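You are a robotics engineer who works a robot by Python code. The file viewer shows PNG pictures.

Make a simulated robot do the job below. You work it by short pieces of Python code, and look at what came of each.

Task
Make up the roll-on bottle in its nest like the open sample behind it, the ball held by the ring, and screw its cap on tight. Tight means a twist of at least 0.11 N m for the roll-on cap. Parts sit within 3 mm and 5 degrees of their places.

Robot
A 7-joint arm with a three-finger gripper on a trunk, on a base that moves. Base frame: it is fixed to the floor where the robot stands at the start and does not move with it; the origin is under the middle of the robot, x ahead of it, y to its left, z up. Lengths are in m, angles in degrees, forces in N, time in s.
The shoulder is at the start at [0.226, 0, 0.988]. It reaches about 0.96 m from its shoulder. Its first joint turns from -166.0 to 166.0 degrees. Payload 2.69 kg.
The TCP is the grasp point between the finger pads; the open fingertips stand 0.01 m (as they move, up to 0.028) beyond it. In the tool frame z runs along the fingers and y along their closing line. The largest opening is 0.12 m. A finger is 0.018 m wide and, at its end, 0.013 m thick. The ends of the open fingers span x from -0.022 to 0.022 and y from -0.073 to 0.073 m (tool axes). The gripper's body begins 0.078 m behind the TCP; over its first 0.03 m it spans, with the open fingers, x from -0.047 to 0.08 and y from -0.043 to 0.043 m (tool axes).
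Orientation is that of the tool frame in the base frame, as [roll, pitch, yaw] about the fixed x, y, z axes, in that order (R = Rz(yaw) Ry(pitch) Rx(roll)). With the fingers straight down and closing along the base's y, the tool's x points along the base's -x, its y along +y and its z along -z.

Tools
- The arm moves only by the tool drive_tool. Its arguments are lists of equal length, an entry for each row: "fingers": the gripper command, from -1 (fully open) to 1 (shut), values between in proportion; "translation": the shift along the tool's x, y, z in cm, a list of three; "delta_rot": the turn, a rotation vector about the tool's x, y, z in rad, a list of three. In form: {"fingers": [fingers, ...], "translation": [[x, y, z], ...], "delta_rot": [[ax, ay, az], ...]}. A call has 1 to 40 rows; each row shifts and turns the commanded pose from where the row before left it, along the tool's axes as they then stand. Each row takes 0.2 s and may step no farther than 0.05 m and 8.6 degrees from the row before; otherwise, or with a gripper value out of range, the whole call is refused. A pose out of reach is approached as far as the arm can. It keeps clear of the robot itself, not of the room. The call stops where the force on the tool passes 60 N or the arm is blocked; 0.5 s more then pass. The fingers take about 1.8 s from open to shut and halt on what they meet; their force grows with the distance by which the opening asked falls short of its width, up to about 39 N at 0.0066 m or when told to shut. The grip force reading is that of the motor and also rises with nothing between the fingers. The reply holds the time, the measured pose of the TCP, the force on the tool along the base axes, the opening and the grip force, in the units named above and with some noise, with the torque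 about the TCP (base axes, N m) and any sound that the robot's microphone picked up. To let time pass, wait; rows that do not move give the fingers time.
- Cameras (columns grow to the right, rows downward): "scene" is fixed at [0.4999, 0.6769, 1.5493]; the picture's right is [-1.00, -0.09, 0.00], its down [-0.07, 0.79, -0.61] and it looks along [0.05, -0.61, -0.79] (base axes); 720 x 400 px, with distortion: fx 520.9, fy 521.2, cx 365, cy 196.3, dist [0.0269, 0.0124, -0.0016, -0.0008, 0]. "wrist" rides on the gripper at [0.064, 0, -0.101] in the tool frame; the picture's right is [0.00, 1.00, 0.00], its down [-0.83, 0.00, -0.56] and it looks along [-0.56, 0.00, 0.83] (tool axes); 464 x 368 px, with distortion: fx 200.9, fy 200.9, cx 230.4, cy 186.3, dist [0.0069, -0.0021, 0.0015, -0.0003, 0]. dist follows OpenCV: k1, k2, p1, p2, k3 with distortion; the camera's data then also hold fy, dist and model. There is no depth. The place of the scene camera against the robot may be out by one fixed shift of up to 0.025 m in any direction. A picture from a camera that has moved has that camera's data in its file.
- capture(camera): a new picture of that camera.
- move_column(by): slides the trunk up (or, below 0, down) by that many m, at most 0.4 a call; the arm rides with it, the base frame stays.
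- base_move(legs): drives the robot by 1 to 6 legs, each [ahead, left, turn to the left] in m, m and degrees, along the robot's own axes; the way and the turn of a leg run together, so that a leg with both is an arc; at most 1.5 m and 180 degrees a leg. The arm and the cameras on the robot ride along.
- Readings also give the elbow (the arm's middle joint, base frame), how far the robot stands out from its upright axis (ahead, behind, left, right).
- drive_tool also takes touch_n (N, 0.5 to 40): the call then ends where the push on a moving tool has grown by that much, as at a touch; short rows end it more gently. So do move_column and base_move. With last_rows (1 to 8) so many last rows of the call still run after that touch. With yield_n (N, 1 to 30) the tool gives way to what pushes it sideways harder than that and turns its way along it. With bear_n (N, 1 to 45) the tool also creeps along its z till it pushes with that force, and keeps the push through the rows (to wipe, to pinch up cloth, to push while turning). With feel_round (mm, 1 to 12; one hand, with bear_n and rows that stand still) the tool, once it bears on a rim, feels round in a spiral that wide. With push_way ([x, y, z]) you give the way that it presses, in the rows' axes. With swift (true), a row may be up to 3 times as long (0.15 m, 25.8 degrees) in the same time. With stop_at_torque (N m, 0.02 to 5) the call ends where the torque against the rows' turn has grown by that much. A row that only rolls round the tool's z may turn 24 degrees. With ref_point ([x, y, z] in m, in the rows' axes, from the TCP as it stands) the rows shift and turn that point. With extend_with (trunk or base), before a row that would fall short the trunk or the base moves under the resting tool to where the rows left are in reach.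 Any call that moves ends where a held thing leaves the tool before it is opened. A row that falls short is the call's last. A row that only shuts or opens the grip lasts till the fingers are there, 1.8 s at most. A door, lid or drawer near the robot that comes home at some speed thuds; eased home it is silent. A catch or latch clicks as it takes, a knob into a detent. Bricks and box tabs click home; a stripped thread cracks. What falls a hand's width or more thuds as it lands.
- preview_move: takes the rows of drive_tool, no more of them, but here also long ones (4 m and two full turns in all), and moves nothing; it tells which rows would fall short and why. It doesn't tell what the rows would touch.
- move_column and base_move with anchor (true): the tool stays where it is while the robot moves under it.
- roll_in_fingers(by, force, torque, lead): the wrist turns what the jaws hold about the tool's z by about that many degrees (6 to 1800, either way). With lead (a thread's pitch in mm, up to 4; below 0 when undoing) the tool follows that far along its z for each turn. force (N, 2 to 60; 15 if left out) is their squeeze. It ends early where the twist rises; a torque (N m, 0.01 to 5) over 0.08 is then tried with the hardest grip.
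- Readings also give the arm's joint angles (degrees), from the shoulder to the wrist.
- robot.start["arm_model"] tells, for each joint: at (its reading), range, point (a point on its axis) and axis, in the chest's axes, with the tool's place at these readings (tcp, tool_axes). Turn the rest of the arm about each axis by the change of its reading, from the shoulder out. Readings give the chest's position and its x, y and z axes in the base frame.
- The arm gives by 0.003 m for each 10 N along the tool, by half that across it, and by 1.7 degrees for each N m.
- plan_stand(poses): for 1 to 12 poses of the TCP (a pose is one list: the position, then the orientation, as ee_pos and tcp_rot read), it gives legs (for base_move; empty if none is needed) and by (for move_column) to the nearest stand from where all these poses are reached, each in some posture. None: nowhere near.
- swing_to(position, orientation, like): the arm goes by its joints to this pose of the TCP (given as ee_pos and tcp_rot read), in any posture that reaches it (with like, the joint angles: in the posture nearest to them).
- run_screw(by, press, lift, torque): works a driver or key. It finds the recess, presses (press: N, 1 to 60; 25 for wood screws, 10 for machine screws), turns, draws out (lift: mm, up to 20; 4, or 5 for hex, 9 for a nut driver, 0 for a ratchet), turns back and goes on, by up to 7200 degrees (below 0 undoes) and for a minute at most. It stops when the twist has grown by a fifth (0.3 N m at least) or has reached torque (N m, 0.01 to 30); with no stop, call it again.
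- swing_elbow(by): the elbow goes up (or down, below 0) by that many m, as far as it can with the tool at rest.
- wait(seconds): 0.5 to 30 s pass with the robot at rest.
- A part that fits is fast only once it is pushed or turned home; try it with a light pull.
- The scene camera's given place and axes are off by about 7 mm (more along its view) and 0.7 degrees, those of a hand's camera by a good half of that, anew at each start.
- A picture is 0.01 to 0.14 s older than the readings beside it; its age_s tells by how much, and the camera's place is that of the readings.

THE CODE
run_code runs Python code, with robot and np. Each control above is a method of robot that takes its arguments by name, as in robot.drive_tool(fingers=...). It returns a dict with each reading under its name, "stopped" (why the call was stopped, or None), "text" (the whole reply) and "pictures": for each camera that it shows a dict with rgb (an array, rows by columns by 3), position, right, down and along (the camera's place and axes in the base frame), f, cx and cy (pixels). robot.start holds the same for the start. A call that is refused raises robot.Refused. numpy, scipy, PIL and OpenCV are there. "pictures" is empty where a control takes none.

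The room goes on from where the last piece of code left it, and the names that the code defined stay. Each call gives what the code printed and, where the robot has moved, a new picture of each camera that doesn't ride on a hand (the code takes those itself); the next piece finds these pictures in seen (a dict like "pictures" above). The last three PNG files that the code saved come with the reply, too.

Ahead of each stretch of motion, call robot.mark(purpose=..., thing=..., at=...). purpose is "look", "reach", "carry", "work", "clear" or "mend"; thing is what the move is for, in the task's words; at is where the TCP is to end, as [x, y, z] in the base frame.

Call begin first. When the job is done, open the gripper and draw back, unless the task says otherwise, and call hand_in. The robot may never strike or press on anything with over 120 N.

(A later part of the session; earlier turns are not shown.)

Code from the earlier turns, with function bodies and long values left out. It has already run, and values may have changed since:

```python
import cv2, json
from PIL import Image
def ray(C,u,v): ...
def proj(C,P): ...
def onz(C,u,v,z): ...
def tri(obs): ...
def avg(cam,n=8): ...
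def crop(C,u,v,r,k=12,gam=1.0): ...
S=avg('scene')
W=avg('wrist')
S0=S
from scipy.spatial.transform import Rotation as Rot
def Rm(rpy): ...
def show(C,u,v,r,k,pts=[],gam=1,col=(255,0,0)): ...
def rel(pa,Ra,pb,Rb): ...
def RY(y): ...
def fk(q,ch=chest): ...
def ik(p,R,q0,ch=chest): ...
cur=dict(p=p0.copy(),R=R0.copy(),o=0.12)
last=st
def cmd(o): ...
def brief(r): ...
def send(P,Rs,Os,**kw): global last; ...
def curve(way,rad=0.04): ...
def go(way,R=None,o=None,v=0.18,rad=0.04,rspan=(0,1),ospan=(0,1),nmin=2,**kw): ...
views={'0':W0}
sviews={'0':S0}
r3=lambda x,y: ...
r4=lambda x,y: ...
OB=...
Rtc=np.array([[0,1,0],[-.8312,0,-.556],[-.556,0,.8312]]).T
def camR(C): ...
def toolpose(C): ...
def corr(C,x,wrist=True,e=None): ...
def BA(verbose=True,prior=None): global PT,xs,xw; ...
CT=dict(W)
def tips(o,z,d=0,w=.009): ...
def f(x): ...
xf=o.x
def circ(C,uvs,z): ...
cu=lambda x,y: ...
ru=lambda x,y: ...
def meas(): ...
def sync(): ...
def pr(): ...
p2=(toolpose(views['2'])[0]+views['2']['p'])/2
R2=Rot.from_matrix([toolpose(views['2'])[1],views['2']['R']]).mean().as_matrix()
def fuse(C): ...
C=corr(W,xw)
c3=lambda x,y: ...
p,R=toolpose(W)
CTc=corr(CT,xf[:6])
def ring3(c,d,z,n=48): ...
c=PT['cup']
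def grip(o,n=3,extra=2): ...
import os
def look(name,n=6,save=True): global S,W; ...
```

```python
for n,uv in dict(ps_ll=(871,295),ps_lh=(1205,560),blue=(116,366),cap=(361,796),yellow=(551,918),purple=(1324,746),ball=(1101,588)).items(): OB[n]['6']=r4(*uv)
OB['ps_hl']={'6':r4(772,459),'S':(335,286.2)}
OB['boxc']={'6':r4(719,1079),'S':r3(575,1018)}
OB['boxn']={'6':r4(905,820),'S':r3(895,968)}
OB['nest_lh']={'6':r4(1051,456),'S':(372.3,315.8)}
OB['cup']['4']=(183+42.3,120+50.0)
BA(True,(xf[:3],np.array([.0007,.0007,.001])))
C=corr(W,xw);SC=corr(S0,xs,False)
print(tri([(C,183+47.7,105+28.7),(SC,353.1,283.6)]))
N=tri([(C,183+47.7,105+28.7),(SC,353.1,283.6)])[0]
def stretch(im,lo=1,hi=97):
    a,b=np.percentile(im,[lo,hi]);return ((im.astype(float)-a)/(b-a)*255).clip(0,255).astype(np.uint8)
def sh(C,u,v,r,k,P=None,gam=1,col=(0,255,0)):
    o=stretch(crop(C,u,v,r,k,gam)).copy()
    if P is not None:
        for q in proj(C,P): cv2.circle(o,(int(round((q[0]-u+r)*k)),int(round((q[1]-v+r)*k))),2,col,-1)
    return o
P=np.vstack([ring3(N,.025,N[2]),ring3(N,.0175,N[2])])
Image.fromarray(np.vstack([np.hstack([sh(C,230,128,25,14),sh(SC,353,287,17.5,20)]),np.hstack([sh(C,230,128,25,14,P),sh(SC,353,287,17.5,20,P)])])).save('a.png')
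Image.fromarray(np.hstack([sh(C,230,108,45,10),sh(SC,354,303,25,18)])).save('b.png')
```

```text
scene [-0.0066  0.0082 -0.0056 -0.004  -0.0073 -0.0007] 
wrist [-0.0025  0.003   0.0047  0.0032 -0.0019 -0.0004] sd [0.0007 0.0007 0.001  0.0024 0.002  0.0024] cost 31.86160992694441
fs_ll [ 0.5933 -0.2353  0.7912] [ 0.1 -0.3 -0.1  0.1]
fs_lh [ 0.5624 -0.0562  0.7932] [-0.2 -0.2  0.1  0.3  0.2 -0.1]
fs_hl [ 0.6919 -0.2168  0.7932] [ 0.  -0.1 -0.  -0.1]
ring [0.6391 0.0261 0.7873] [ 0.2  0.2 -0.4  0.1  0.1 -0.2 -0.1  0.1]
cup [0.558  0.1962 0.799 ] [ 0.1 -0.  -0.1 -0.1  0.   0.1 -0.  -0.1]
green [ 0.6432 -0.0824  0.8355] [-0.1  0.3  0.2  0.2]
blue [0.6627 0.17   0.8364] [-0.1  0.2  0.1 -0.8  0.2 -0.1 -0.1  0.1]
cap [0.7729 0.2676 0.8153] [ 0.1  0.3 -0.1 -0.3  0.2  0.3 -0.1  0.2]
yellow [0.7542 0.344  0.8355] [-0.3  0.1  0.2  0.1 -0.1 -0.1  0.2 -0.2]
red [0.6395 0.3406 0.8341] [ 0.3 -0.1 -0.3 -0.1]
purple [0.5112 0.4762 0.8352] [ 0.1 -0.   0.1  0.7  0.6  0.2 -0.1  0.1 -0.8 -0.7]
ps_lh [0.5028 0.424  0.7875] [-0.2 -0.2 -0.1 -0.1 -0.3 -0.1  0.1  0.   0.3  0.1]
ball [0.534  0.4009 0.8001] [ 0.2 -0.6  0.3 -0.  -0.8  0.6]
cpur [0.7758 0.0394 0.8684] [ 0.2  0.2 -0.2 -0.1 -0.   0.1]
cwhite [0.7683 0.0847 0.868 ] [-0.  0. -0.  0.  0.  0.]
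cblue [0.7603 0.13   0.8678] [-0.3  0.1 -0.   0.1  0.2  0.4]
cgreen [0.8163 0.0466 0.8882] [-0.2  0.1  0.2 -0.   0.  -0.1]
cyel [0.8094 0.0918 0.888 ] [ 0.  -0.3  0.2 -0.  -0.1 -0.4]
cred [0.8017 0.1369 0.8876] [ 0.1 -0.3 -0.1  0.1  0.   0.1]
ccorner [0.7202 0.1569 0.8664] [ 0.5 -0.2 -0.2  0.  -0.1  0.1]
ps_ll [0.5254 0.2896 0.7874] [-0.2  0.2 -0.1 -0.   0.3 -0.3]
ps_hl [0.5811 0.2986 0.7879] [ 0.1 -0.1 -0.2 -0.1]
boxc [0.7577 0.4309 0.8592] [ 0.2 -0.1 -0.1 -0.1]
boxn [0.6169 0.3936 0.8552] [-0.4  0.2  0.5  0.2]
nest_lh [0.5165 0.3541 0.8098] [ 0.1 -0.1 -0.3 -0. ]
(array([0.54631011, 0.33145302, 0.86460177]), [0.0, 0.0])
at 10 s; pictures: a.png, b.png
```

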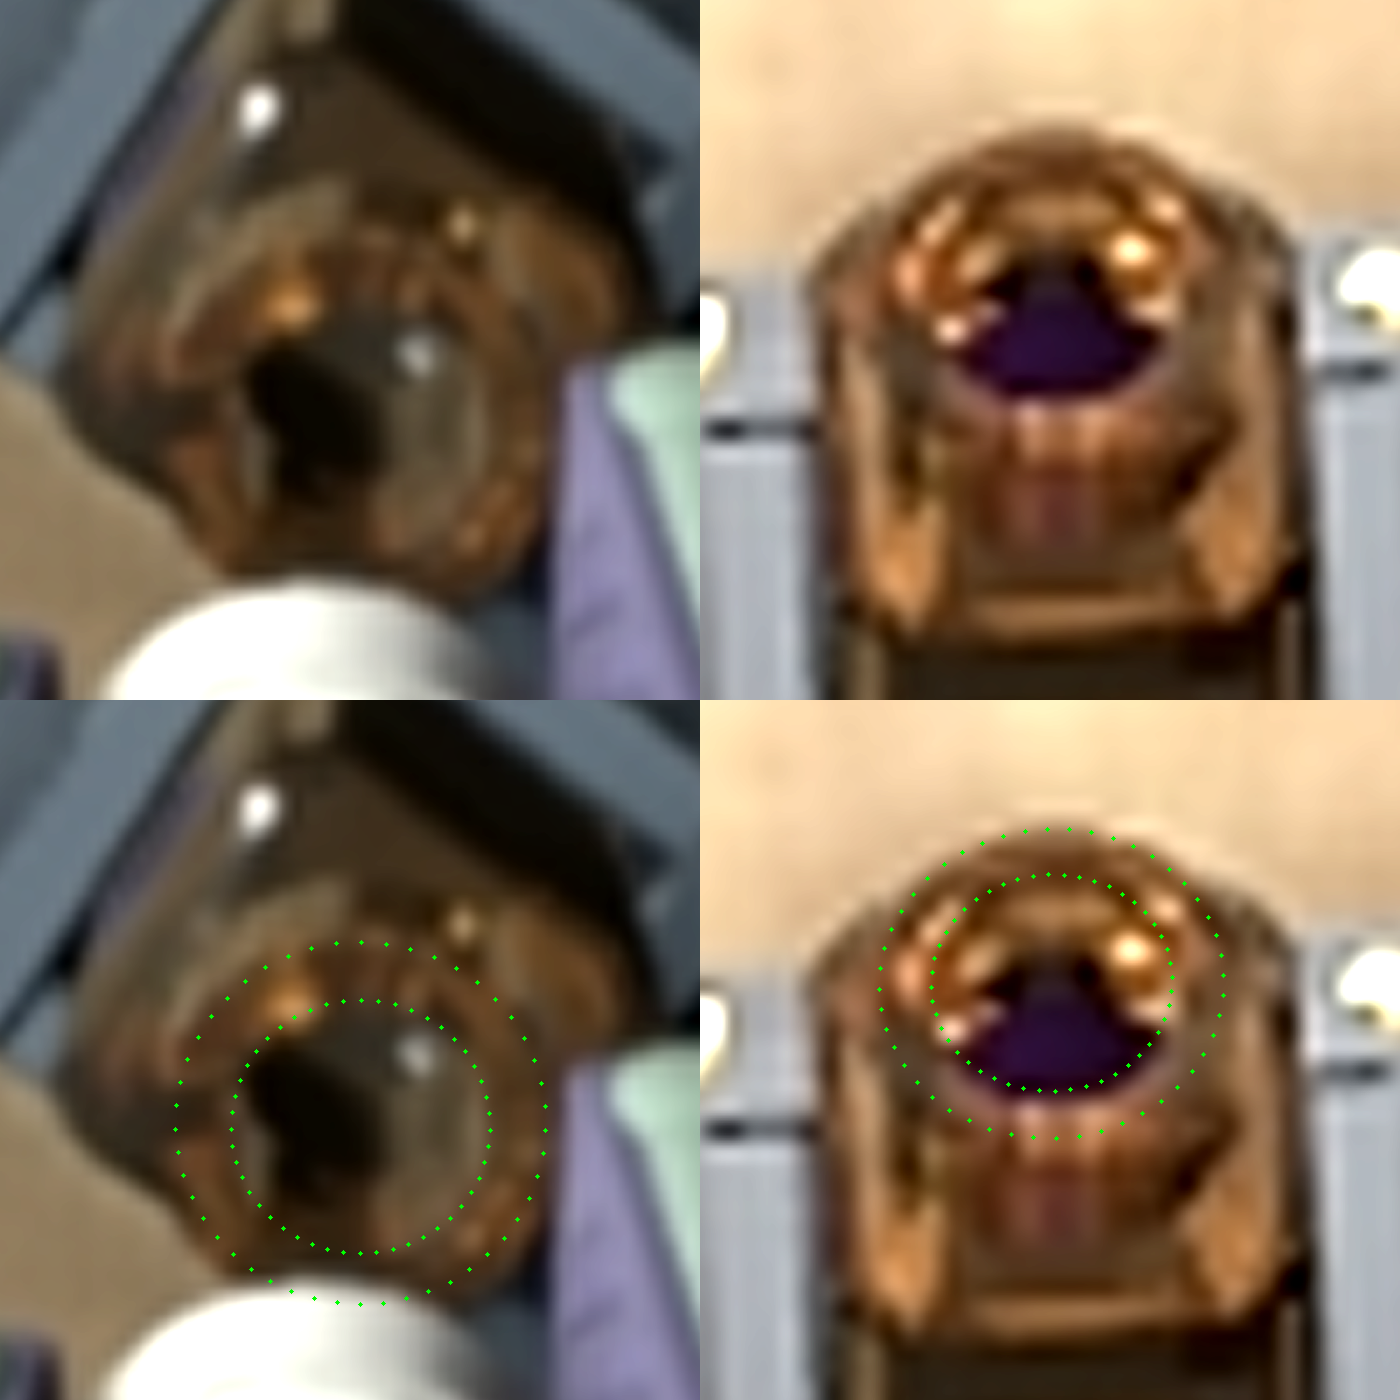

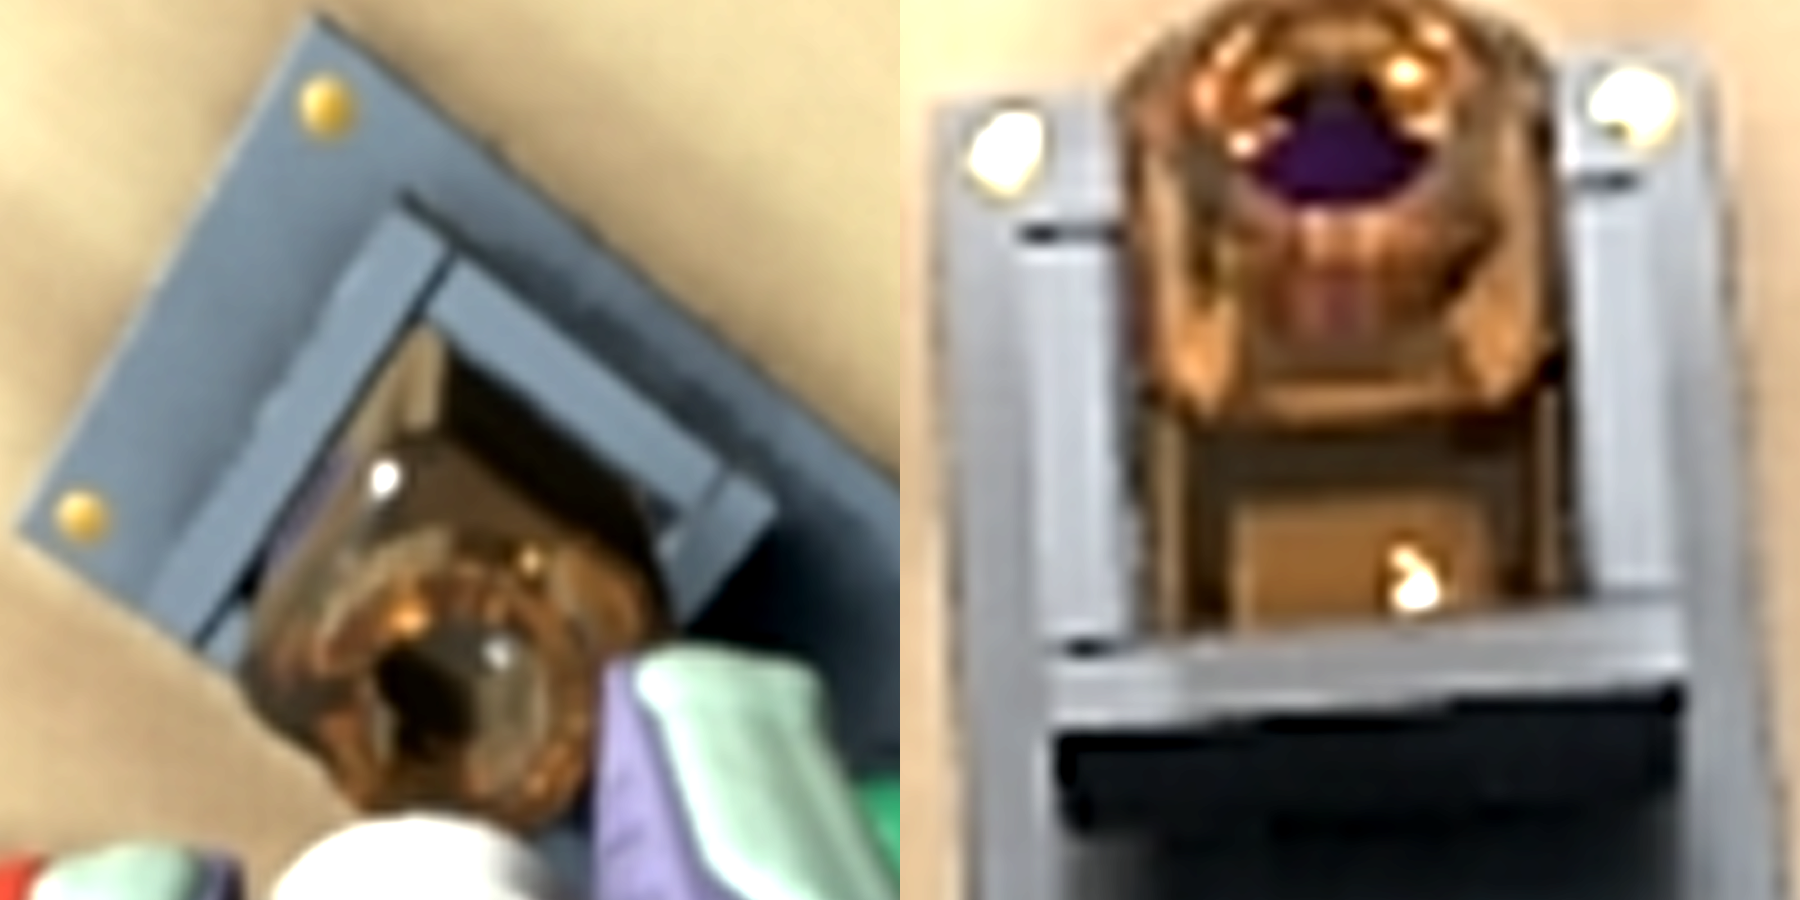

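```python
a,b,c=[onz(C,*u,.8098) for u in[(224,84),(262.7,114.2),(199.5,123.3)]];print(a,b,c,(b+c)/2)
CTc=corr(CT,xw);h=onz(CTc,228.1,169.4,.018);print('housing in tool',h)
N=np.array([.5464,.3314,.864])
t=N-RY(45)@np.array([h[0],h[1],0]);print(t)
go([t[0]+.0003,t[1]+.0005,.908],v=.1);look('7',save=False)
C=corr(W,xw);SC=corr(S,xs,False)
P=np.vstack([ring3(N,.0255,N[2]),ring3(N,.018,N[2])])
Image.fromarray(np.vstack([np.hstack([sh(C,230,145,35,10),sh(SC,353,280,17.5,20)]),np.hstack([sh(C,230,145,35,10,P),sh(C,230,110,50,7,np.array([PT[k] for k in('ps_ll','ps_hl','nest_lh')]+[a,c]))])])).save('a.png')
```

```text
[0.52608265 0.30080519 0.8098    ] [0.51681888 0.35440409 0.8098    ] [0.57691655 0.3094431  0.8098    ] [0.54686772 0.3319236  0.8098    ]
housing in tool [-0.00135152  0.00124846  0.018     ]
[0.54632713 0.32956153 0.864     ]
{'stopped': None, 'time_s': 11.3, 'ee_pos': [0.5442, 0.3309, 0.9076], 'tcp_rot': [-179.9, -0.1, -135.0], 'wrist_force': [0.0, 0.0, -0.3], 'torque': [0.03, -0.01, -0.01], 'opening': 0.0243, 'grip_force': 35.8, 'joint angles': [-101.4, 102.8, 76.1, 106.9, 73.4, 99.2, 126.5], 'elbow': [0.1891, 0.3516, 1.076], "joints allow a turn about the tool's z of": [40.0, -80.0], 'chest position': [0.1265, -0.0004, 0.9866]}
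7 meas [0.5452 0.3302 0.9079] rot err [-0.06 -0.01  0.17] cmd [0.5466 0.3301 0.908 ]
at 11 s; pictures: scene, a.png
```

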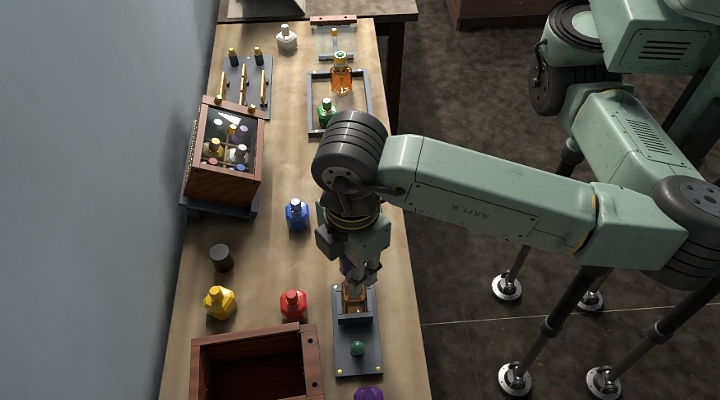

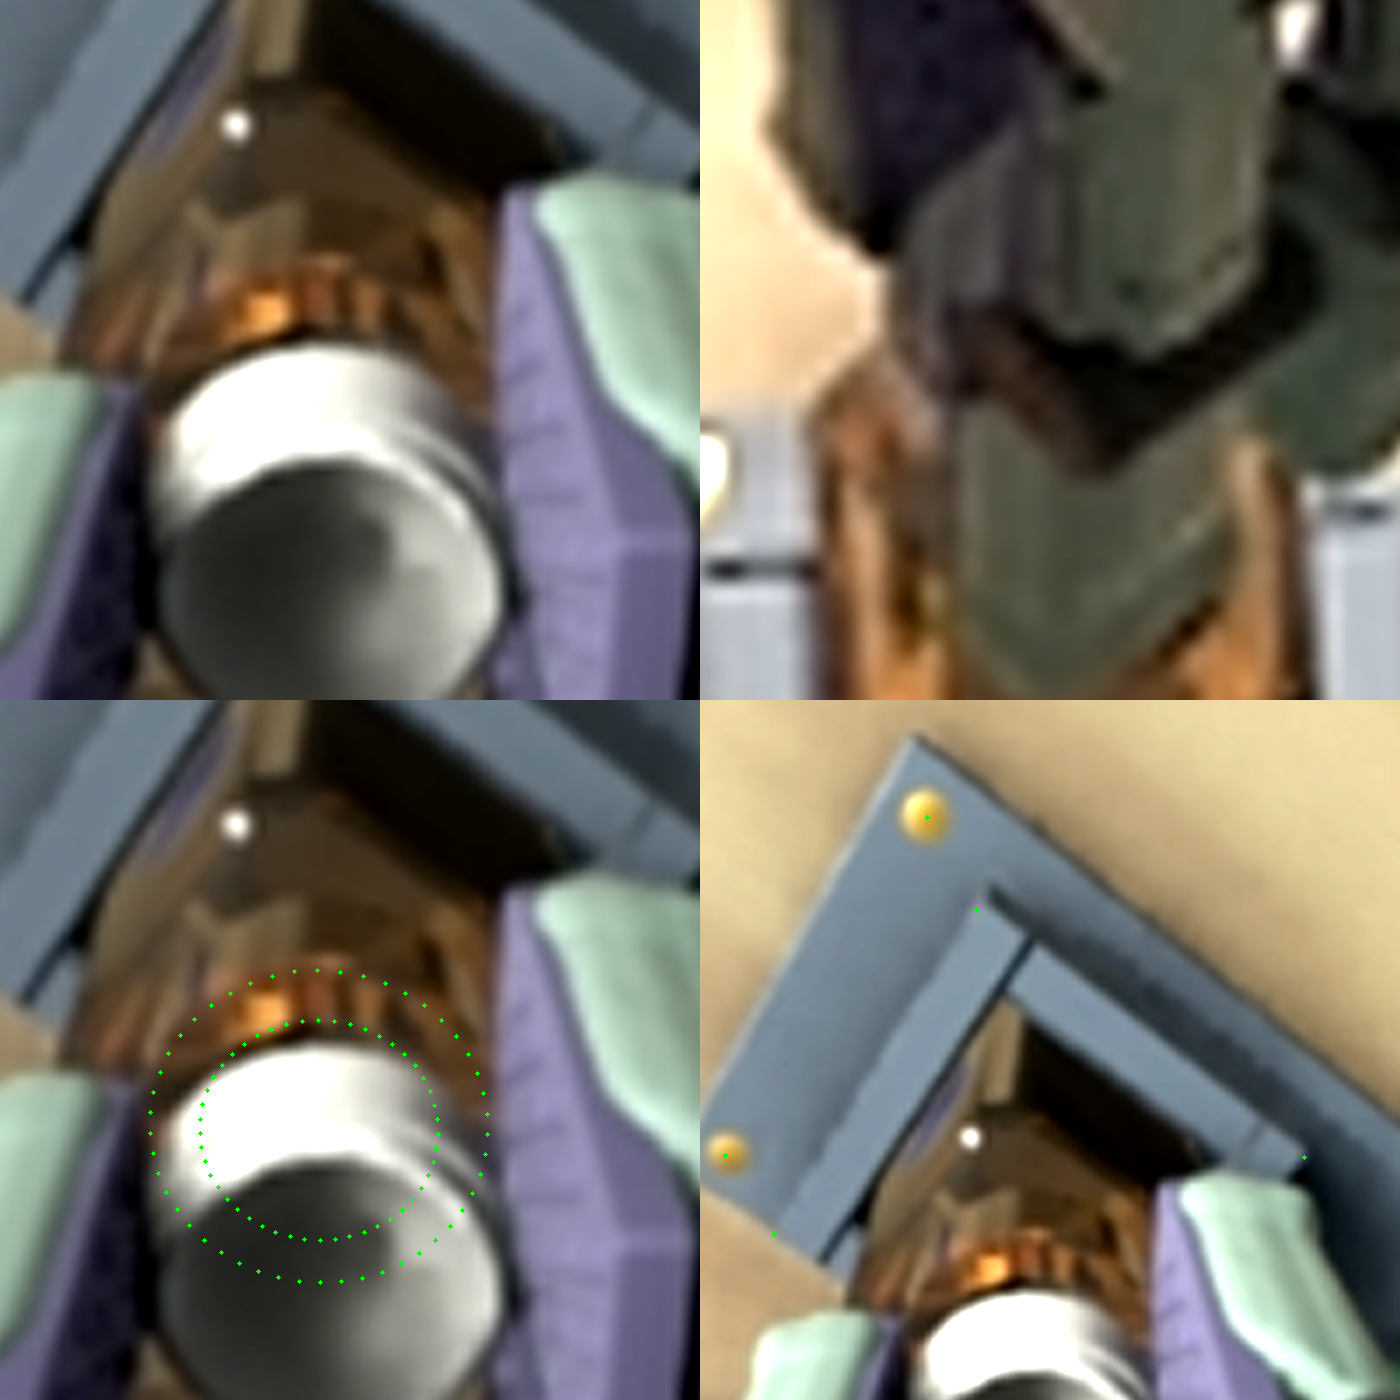

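```python
PT['nest_ll']=a;PT['nest_hl']=c;REF={k:PT[k].copy() for k in('ps_ll','ps_hl','nest_lh','nest_ll','nest_hl','ps_lh')}
x,y=cur['p'][0]+.0009,cur['p'][1]-.0004
zs=np.arange(.9065,.8915,-.0012)
r=send([[x,y,z] for z in zs],[cur['R']]*len(zs),[cur['o']]*len(zs),touch_n=5)
print(r['text'])
look('8',save=False);C=corr(W,xw);SC=corr(S,xs,False)
Image.fromarray(np.hstack([sh(C,230,150,35,10),sh(SC,353,285,17.5,20)])).save('a.png')
```

```text
{'stopped': None, 'time_s': 14.1, 'ee_pos': [0.5488, 0.33, 0.894], 'tcp_rot': [180.0, -0.1, -135.0], 'wrist_force': [-1.3, 0.0, 4.0], 'torque': [0.0, 0.01, 0.03], 'opening': 0.0243, 'grip_force': 36.2, 'joint angles': [-101.2, 101.9, 77.4, 107.6, 74.7, 98.2, 126.1], 'elbow': [0.1908, 0.3514, 1.0727], "joints allow a turn about the tool's z of": [40.0, -100.0], 'chest position': [0.1263, -0.0005, 0.9867]}
time_s: 14.1
ee_pos: [0.5488, 0.33, 0.894]
tcp_rot: [180.0, -0.1, -135.0]
wrist_force: [-1.3, 0.0, 4.0]
torque: [0.0, 0.01, 0.03]
opening: 0.0243
grip_force: 36.2
joint angles: [-101.2, 101.9, 77.4, 107.6, 74.7, 98.2, 126.1]
elbow: [0.1908, 0.3514, 1.0727]
joints allow a turn about the tool's z of: [40.0, -100.0]
trunk travel left (down, up): [-0.565, 0.048]
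robot x, y, heading: [0.0008, 0.006, -0.2]
stands out: [0.596, 0.306, 0.42, 0.306]
chest position: [0.1263, -0.0005, 0.9867]
chest axes: [[1.0, 0.0, 0.0003], [0.0, 1.0, 0.0001], [-0.0003, -0.0001, 1.0]]
8 meas [0.5484 0.3299 0.8943] rot err [-0.06  0.05  0.19] cmd [0.5475 0.3297 0.8921]
at 14 s; pictures: scene, a.png
```

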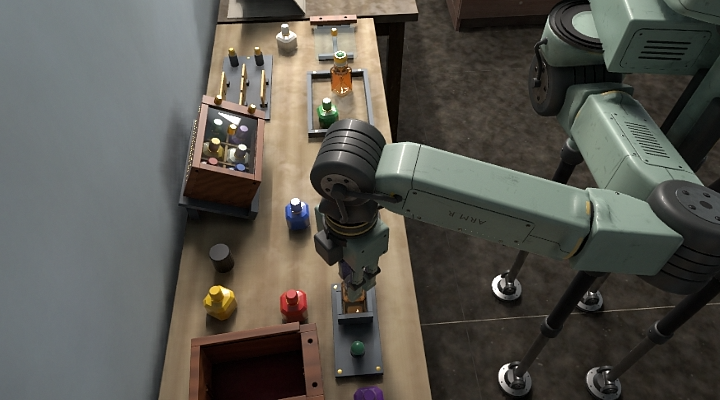

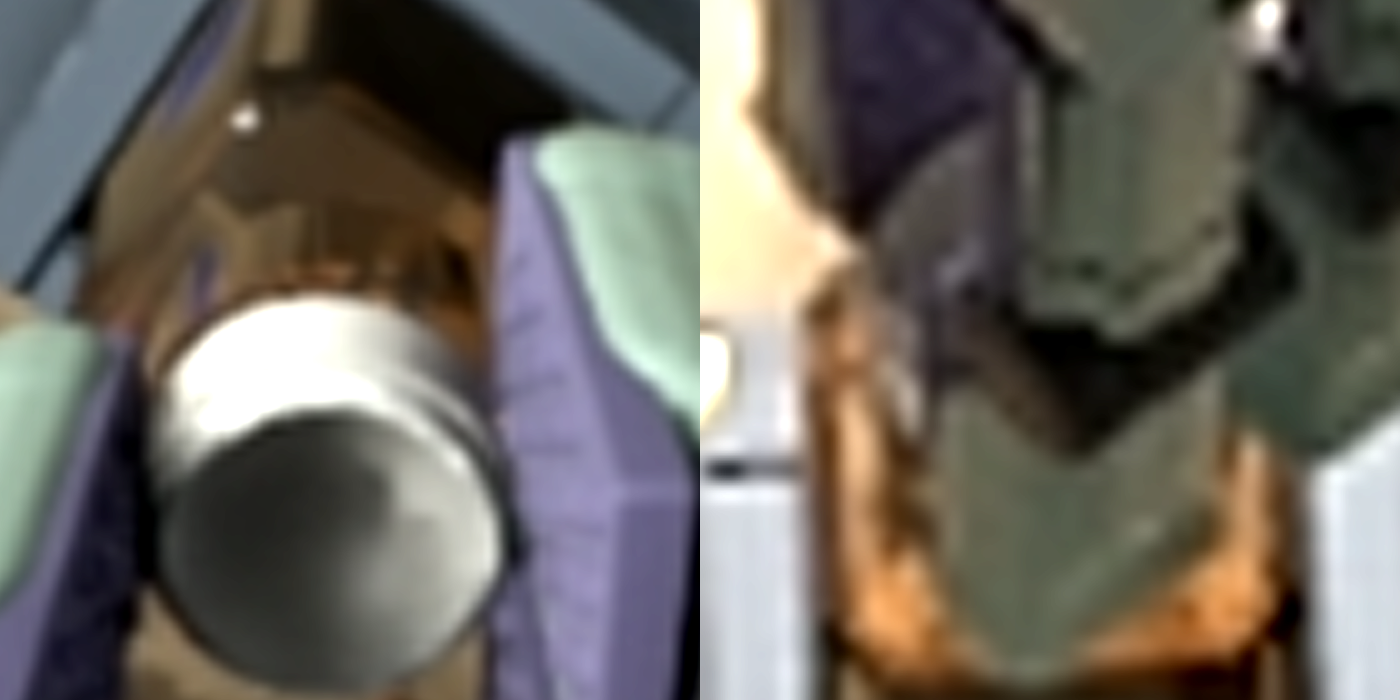

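```python
def brief(r):
    print({k:r[k] for k in r if k not in('pictures','text','chest axes','stands out','robot x, y, heading','trunk travel left (down, up)','elbow','chest position','joint angles',"joints allow a turn about the tool's z of")})
robot.mark(purpose='work',thing='press the ball housing home in the bottle neck',at=[.547,.3297,.891])
x=.5467
for i in range(4):
    z0=cur['p'][2];zs=[z0-.001,z0-.002,z0-.003]
    r=send([[x,y,z] for z in zs],[cur['R']]*3,[cur['o']]*3)
    look(f'p{i}',n=3,save=False)
    if r['stopped'] or r['wrist_force'][2]>24: break
C=corr(W,xw);SC=corr(S,xs,False)
Image.fromarray(np.hstack([sh(C,230,150,35,10),sh(SC,353,285,17.5,20)])).save('a.png')
```

```text
{'stopped': None, 'time_s': 14.8, 'ee_pos': [0.5471, 0.3303, 0.8926], 'tcp_rot': [180.0, 0.0, -135.0], 'wrist_force': [-0.3, 0.5, 9.9], 'torque': [0.02, 0.06, 0.02], 'opening': 0.0243, 'grip_force': 36.0, 'heard': 'snap'}
p0 meas [0.5468 0.3298 0.8934] rot err [0.03 0.02 0.18] cmd [0.5467 0.3297 0.8891]
{'stopped': None, 'time_s': 15.6, 'ee_pos': [0.5469, 0.3304, 0.8926], 'tcp_rot': [-179.9, 0.1, -134.9], 'wrist_force': [-0.1, -1.1, 16.4], 'torque': [0.01, 0.06, -0.02], 'opening': 0.0243, 'grip_force': 35.8}
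p1 meas [0.5463 0.3302 0.893 ] rot err [ 0.   -0.11  0.25] cmd [0.5467 0.3297 0.8861]
{'stopped': None, 'time_s': 16.3, 'ee_pos': [0.5469, 0.3302, 0.8926], 'tcp_rot': [-179.9, 0.2, -134.9], 'wrist_force': [0.4, -0.3, 23.3], 'torque': [0.04, 0.04, 0.01], 'opening': 0.0243, 'grip_force': 35.8}
p2 meas [0.5467 0.3296 0.8924] rot err [ 0.1  -0.16  0.18] cmd [0.5467 0.3297 0.8831]
{'stopped': None, 'time_s': 17.0, 'ee_pos': [0.5469, 0.3304, 0.8925], 'tcp_rot': [-180.0, 0.2, -135.0], 'wrist_force': [-0.3, -1.9, 26.6], 'torque': [-0.02, 0.02, 0.03], 'opening': 0.0243, 'grip_force': 35.7}
p3 meas [0.5467 0.3297 0.8924] rot err [ 0.14 -0.16  0.11] cmd [0.5467 0.3297 0.8801]
at 17 s; pictures: scene, a.png
```

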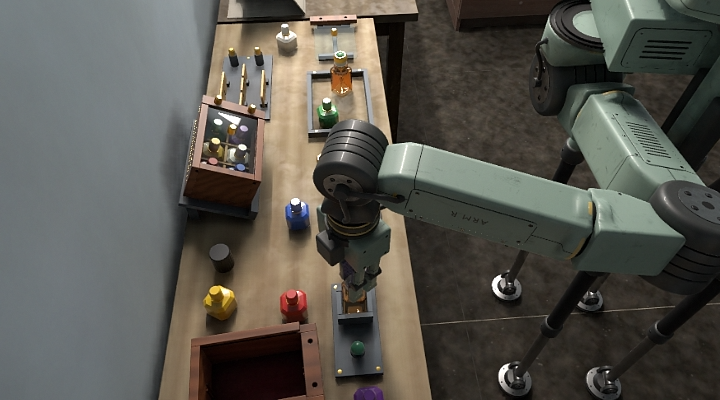

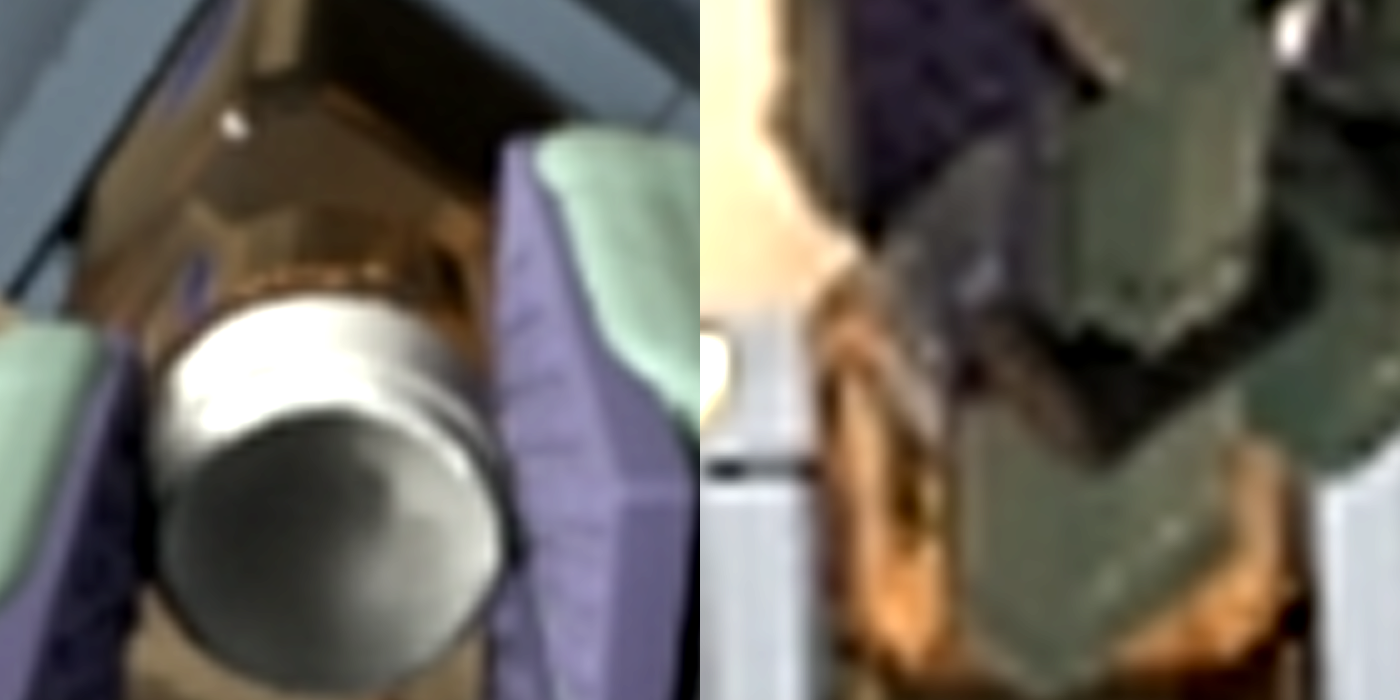

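```python
robot.mark(purpose='work',thing='check the ball housing with a light pull',at=[.5467,.3297,.895])
zs=[.884,.888,.891,.893,.895,.895,.895]
r=send([[x,y,z] for z in zs],[cur['R']]*len(zs),[cur['o']]*len(zs))
look('9',save=False)
C=corr(W,xw);SC=corr(S,xs,False)
Image.fromarray(np.vstack([np.hstack([sh(views['p3'],230,135,35,10),sh(sviews['p3'],353,300,17.5,20)]),np.hstack([sh(C,230,135,35,10),sh(SC,353,300,17.5,20)])])).save('a.png')
```

```text
{'stopped': None, 'time_s': 18.5, 'ee_pos': [0.5464, 0.3313, 0.8928], 'tcp_rot': [-180.0, -0.1, -135.0], 'wrist_force': [0.4, 0.7, -1.1], 'mean force': [-0.06, -0.07, -0.55], 'torque': [0.01, -0.01, 0.05], 'opening': 0.0243, 'grip_force': 35.6}
9 meas [0.5469 0.3308 0.8935] rot err [-0.11  0.08  0.2 ] cmd [0.5467 0.3297 0.895 ]
at 19 s; pictures: scene, a.png
```

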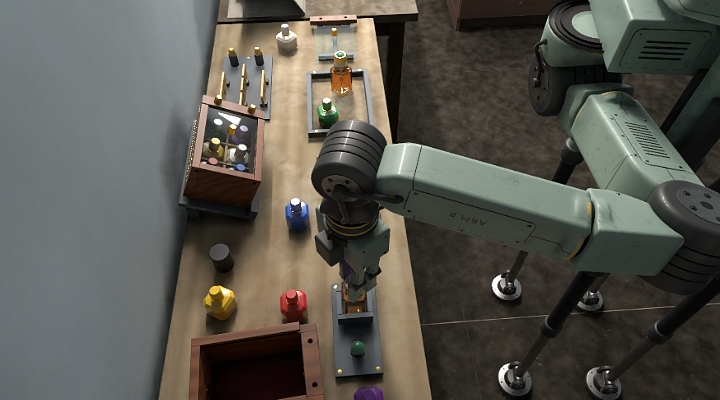

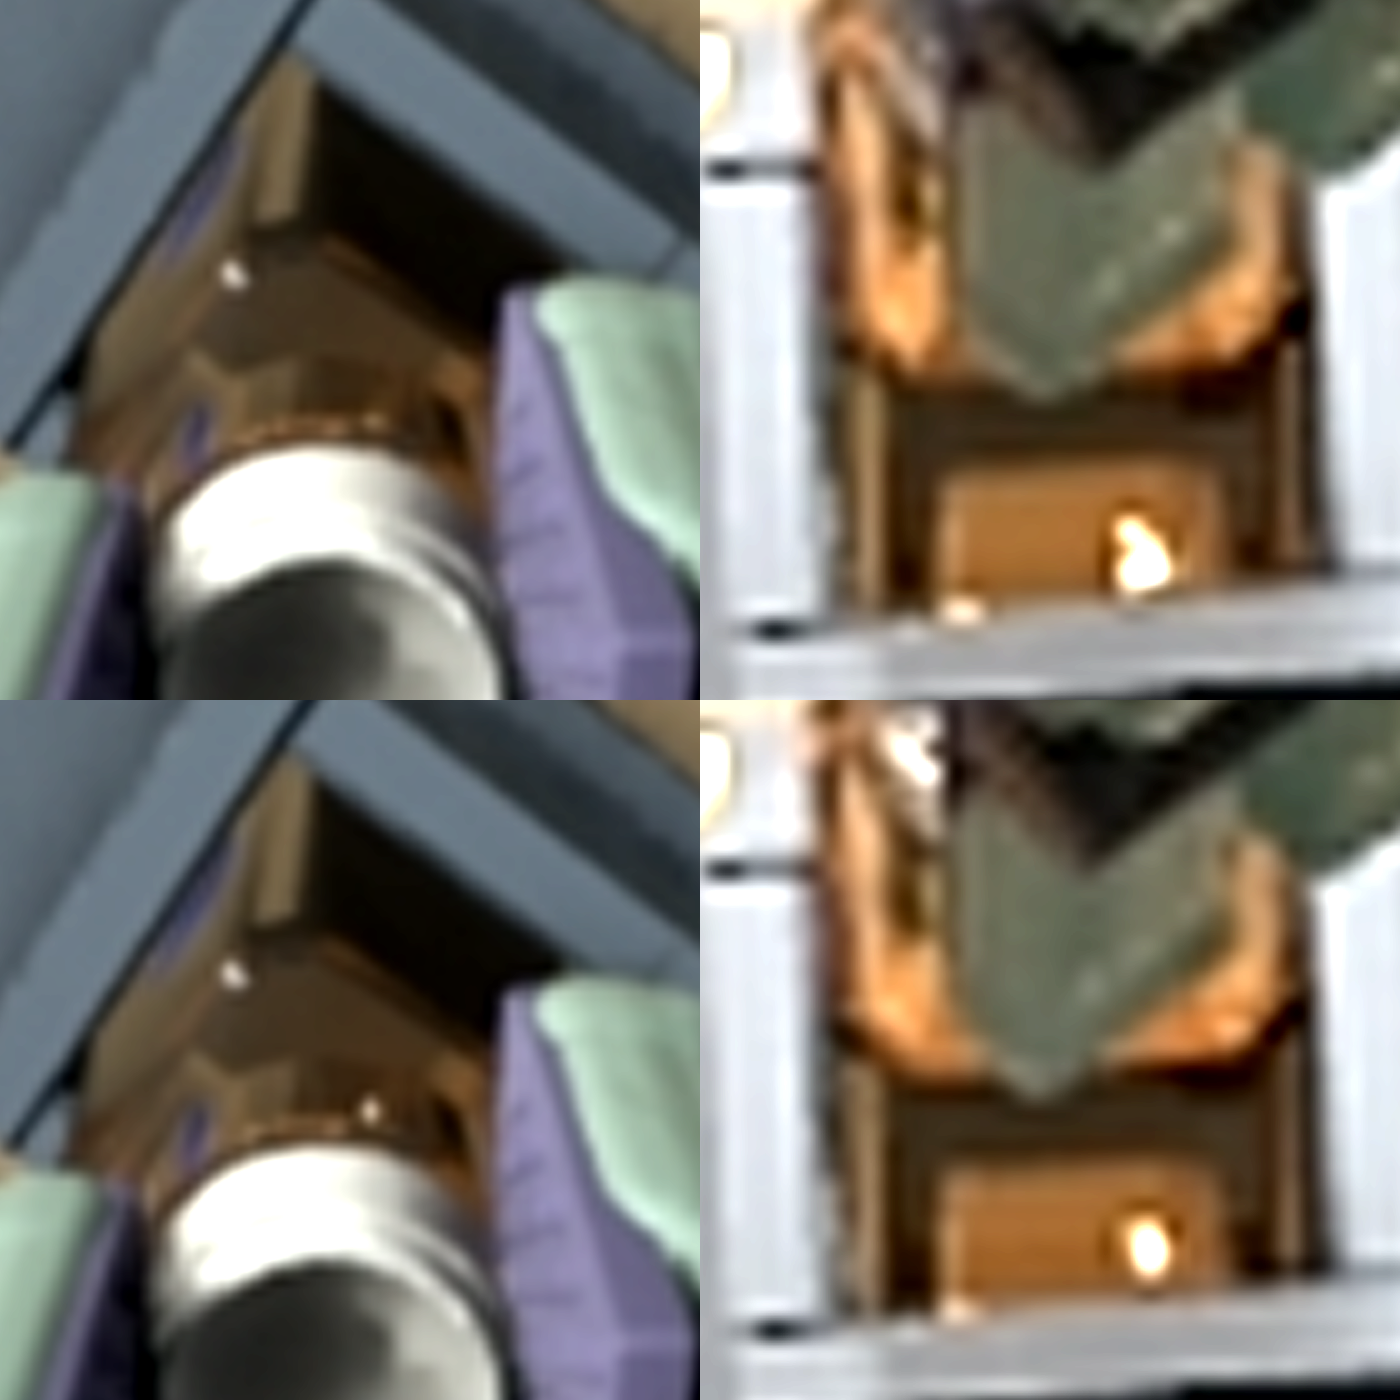

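```python
robot.mark(purpose='clear',thing='let go of the ball housing',at=[.5467,.3297,.893])
r=send([[x,y,.893]]*4,[cur['R']]*4,[.014,.026,.036,.036])
robot.mark(purpose='reach',thing='ball',at=[.5345,.4008,.8235])
go([[x,y,.922],[.5345,.4005,.922],[.5345,.4005,.85]],v=.16,rad=.022);look('10')
C=corr(W,xw);SC=corr(S,xs,False)
Image.fromarray(np.hstack([sh(C,230,150,35,10),sh(SC,353,285,17.5,20)])).save('a.png')
```

```text
{'stopped': None, 'time_s': 19.6, 'ee_pos': [0.5469, 0.3304, 0.8928], 'tcp_rot': [179.9, -0.1, -135.0], 'wrist_force': [-0.3, -0.3, 0.3], 'mean force': [0.21, 0.01, 0.26], 'torque': [0.01, 0.01, -0.01], 'opening': 0.0357, 'grip_force': 0.1}
{'stopped': None, 'time_s': 21.6, 'ee_pos': [0.5333, 0.4002, 0.8477], 'tcp_rot': [179.9, -0.2, -135.0], 'wrist_force': [-0.4, -0.9, 0.2], 'torque': [0.02, 0.01, -0.04], 'opening': 0.0357, 'grip_force': 0.2}
10 meas [0.5334 0.4009 0.849 ] rot err [-0.09  0.16  0.17] cmd [0.5345 0.4005 0.85  ]
at 22 s; pictures: scene, w10.png, a.png
```

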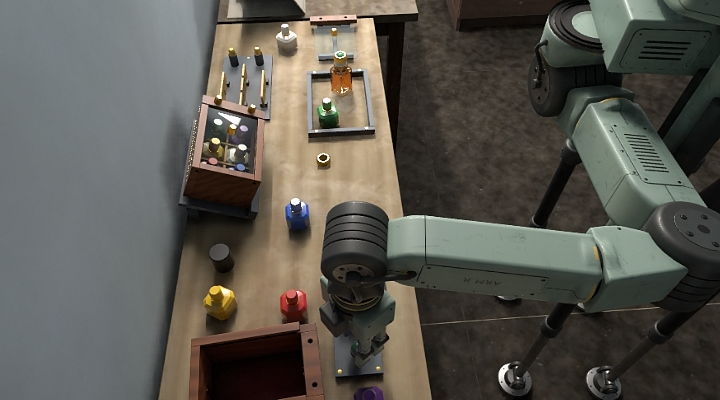

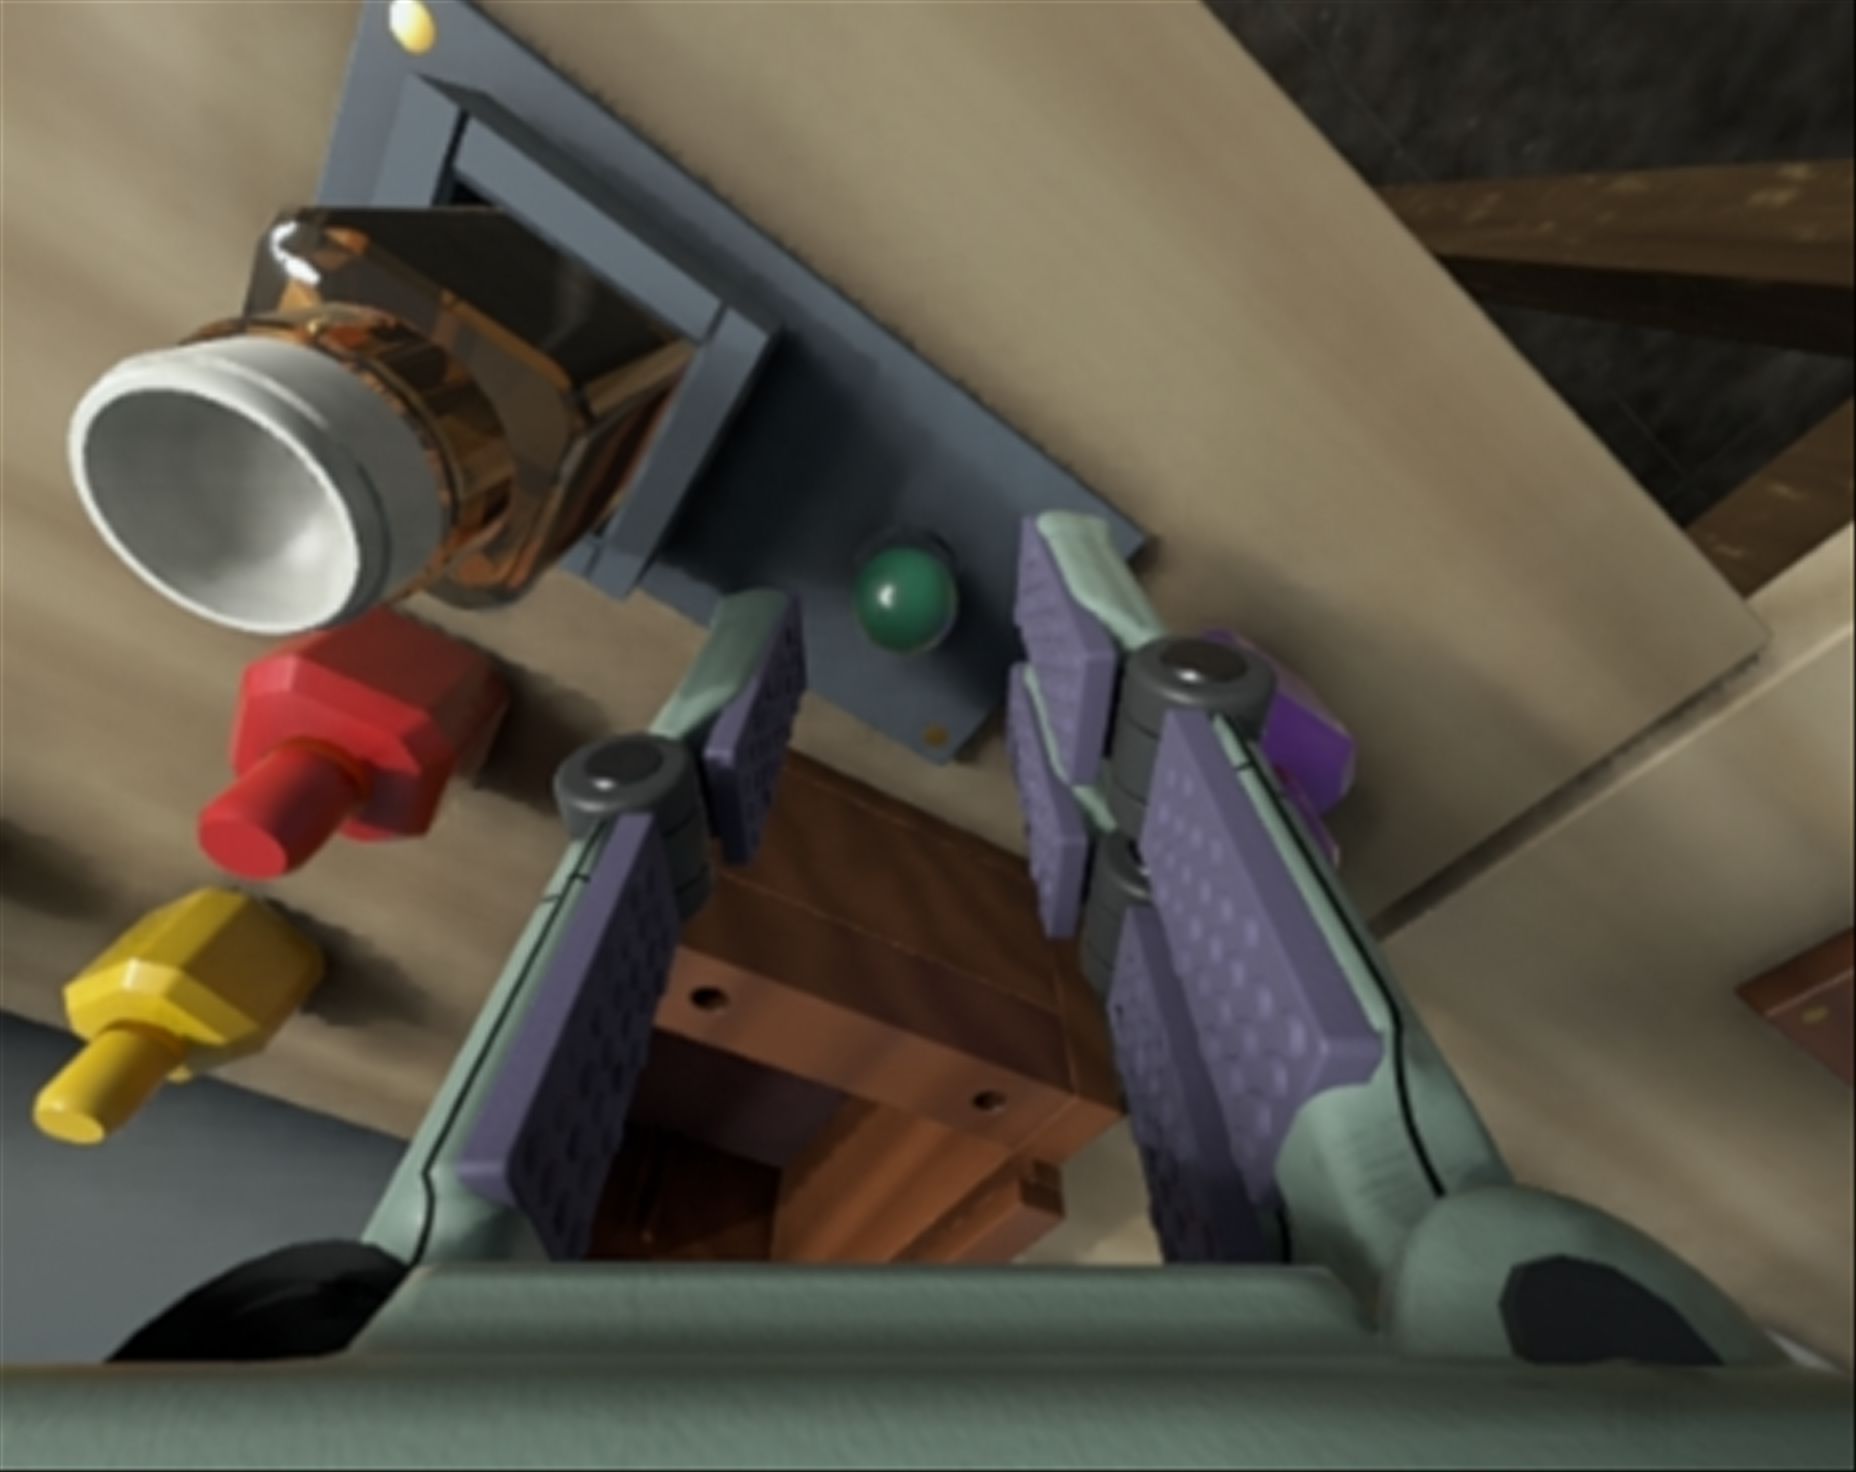

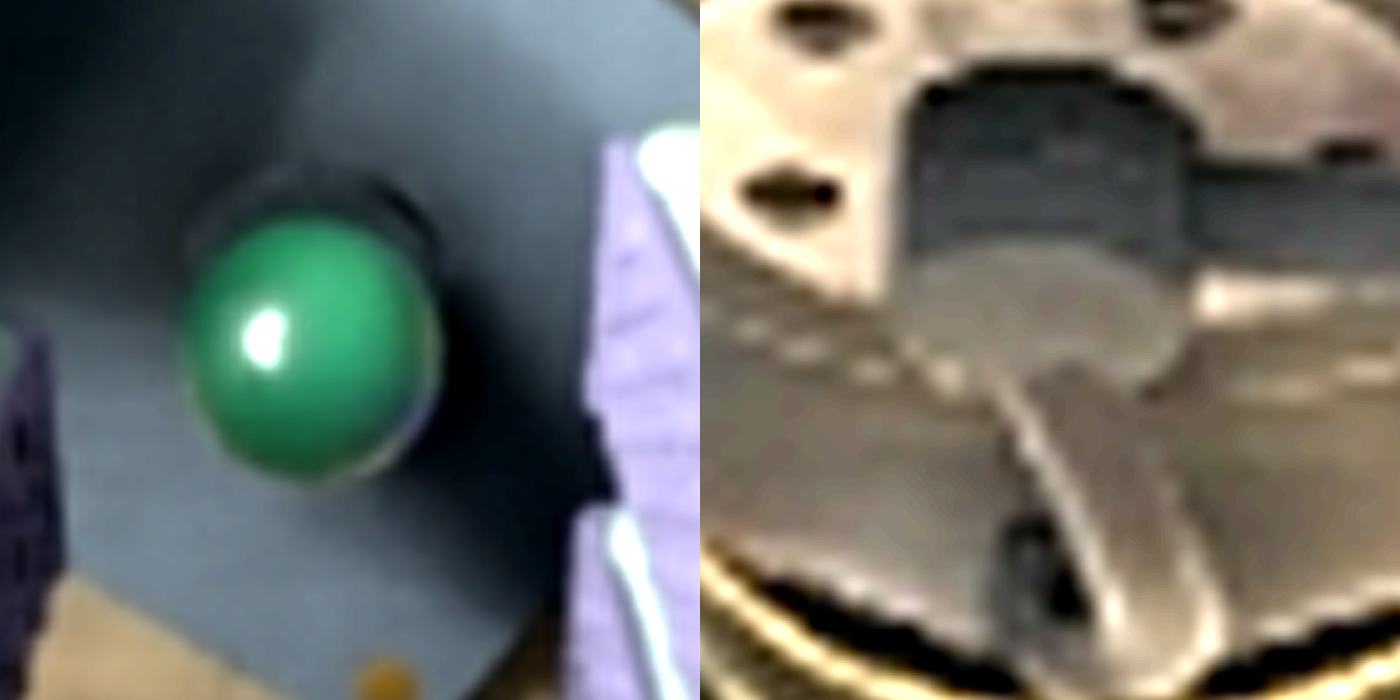

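```python
OB['ball']={'10':(195+31.2,115+34.9),'S':(357.2,347.4),'1':r4(1558,893)}
for n,uv in dict(ps_ll=(413,25),red=(243,846),yellow=(70,1122),nest_lh=(771,334)).items(): OB[n]['10']=r4(*uv)
OB['ps_hh']={'10':r4(935,736),'S':(339.3,370.8)}
OB['nest_ll']={'10':r4(412,74),'6':(224,84),'7':(180+278/7,60+210/7)}
OB['nest_hh']={'10':r4(626,599),'S':(337.6,318.8)}
OB['ps_ll']['7']=(180+225/7,60+116/7);OB['ps_hl']['7']=(180+28/7,60+454/7)
OB['h1']={'10':r4(709,997),'S':r3(930,1023)};OB['h2']={'10':r4(989,1100),'S':r3(944,1153)}
BA(False,(xf[:3],np.array([.0007,.0007,.001])))
for k in('ball','ps_ll','ps_hl','ps_lh','ps_hh','nest_ll','nest_lh','nest_hh','ring','cap','cup'): print(k,PT[k].round(4))
C=corr(W,xw)
print('ball dia',25.8/201*((PT['ball']-C['position'])@C['along']),onz(C,226.2,149.9,PT['ball'][2]))
rim=[r4(*u) for u in[(84,445),(160,387),(250,412),(320,470),(359,555),(340,603),(280,622),(200,600),(120,535)]]
for z in(.872,.8745,.877): print(z,circ(C,rim,z))
B=PT['ball'];P=np.vstack([ring3(B,.021,.7925),ring3(B,.021,.7865)])
Image.fromarray(np.hstack([sh(C,226,146,20,20,P,.6),sh(corr(S0,xs,False),357,350,12.5,32,P,.6)])).save('a.png')
```

```text
scene [-0.0033  0.0083 -0.0042 -0.0051 -0.0034 -0.0024] 
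wrist [-0.0026  0.003   0.0047  0.0038 -0.0007  0.0002] sd [0.0007 0.0007 0.001  0.0023 0.0018 0.0021] cost 38.64631178310361
ball [0.5345 0.4011 0.8005]
ps_ll [0.5252 0.2899 0.7872]
ps_hl [0.5806 0.2989 0.7878]
ps_lh [0.5025 0.4244 0.7876]
ps_hh [0.5577 0.4334 0.7879]
nest_ll [0.5255 0.3011 0.8076]
nest_lh [0.5156 0.3541 0.809 ]
nest_hh [0.5678 0.3629 0.8084]
ring [0.6388 0.0264 0.7874]
cap [0.7727 0.268  0.8151]
cup [0.5578 0.1964 0.7991]
ball dia 0.019915936490109736 [0.53420086 0.40128828 0.80049401]
0.872 (array([0.5496, 0.331 ]), np.float64(0.0219), np.float64(0.00022))
0.8745 (array([0.5475, 0.332 ]), np.float64(0.0212), np.float64(0.00021))
0.877 (array([0.5454, 0.333 ]), np.float64(0.0204), np.float64(0.0002))
at 22 s; pictures: a.png
```

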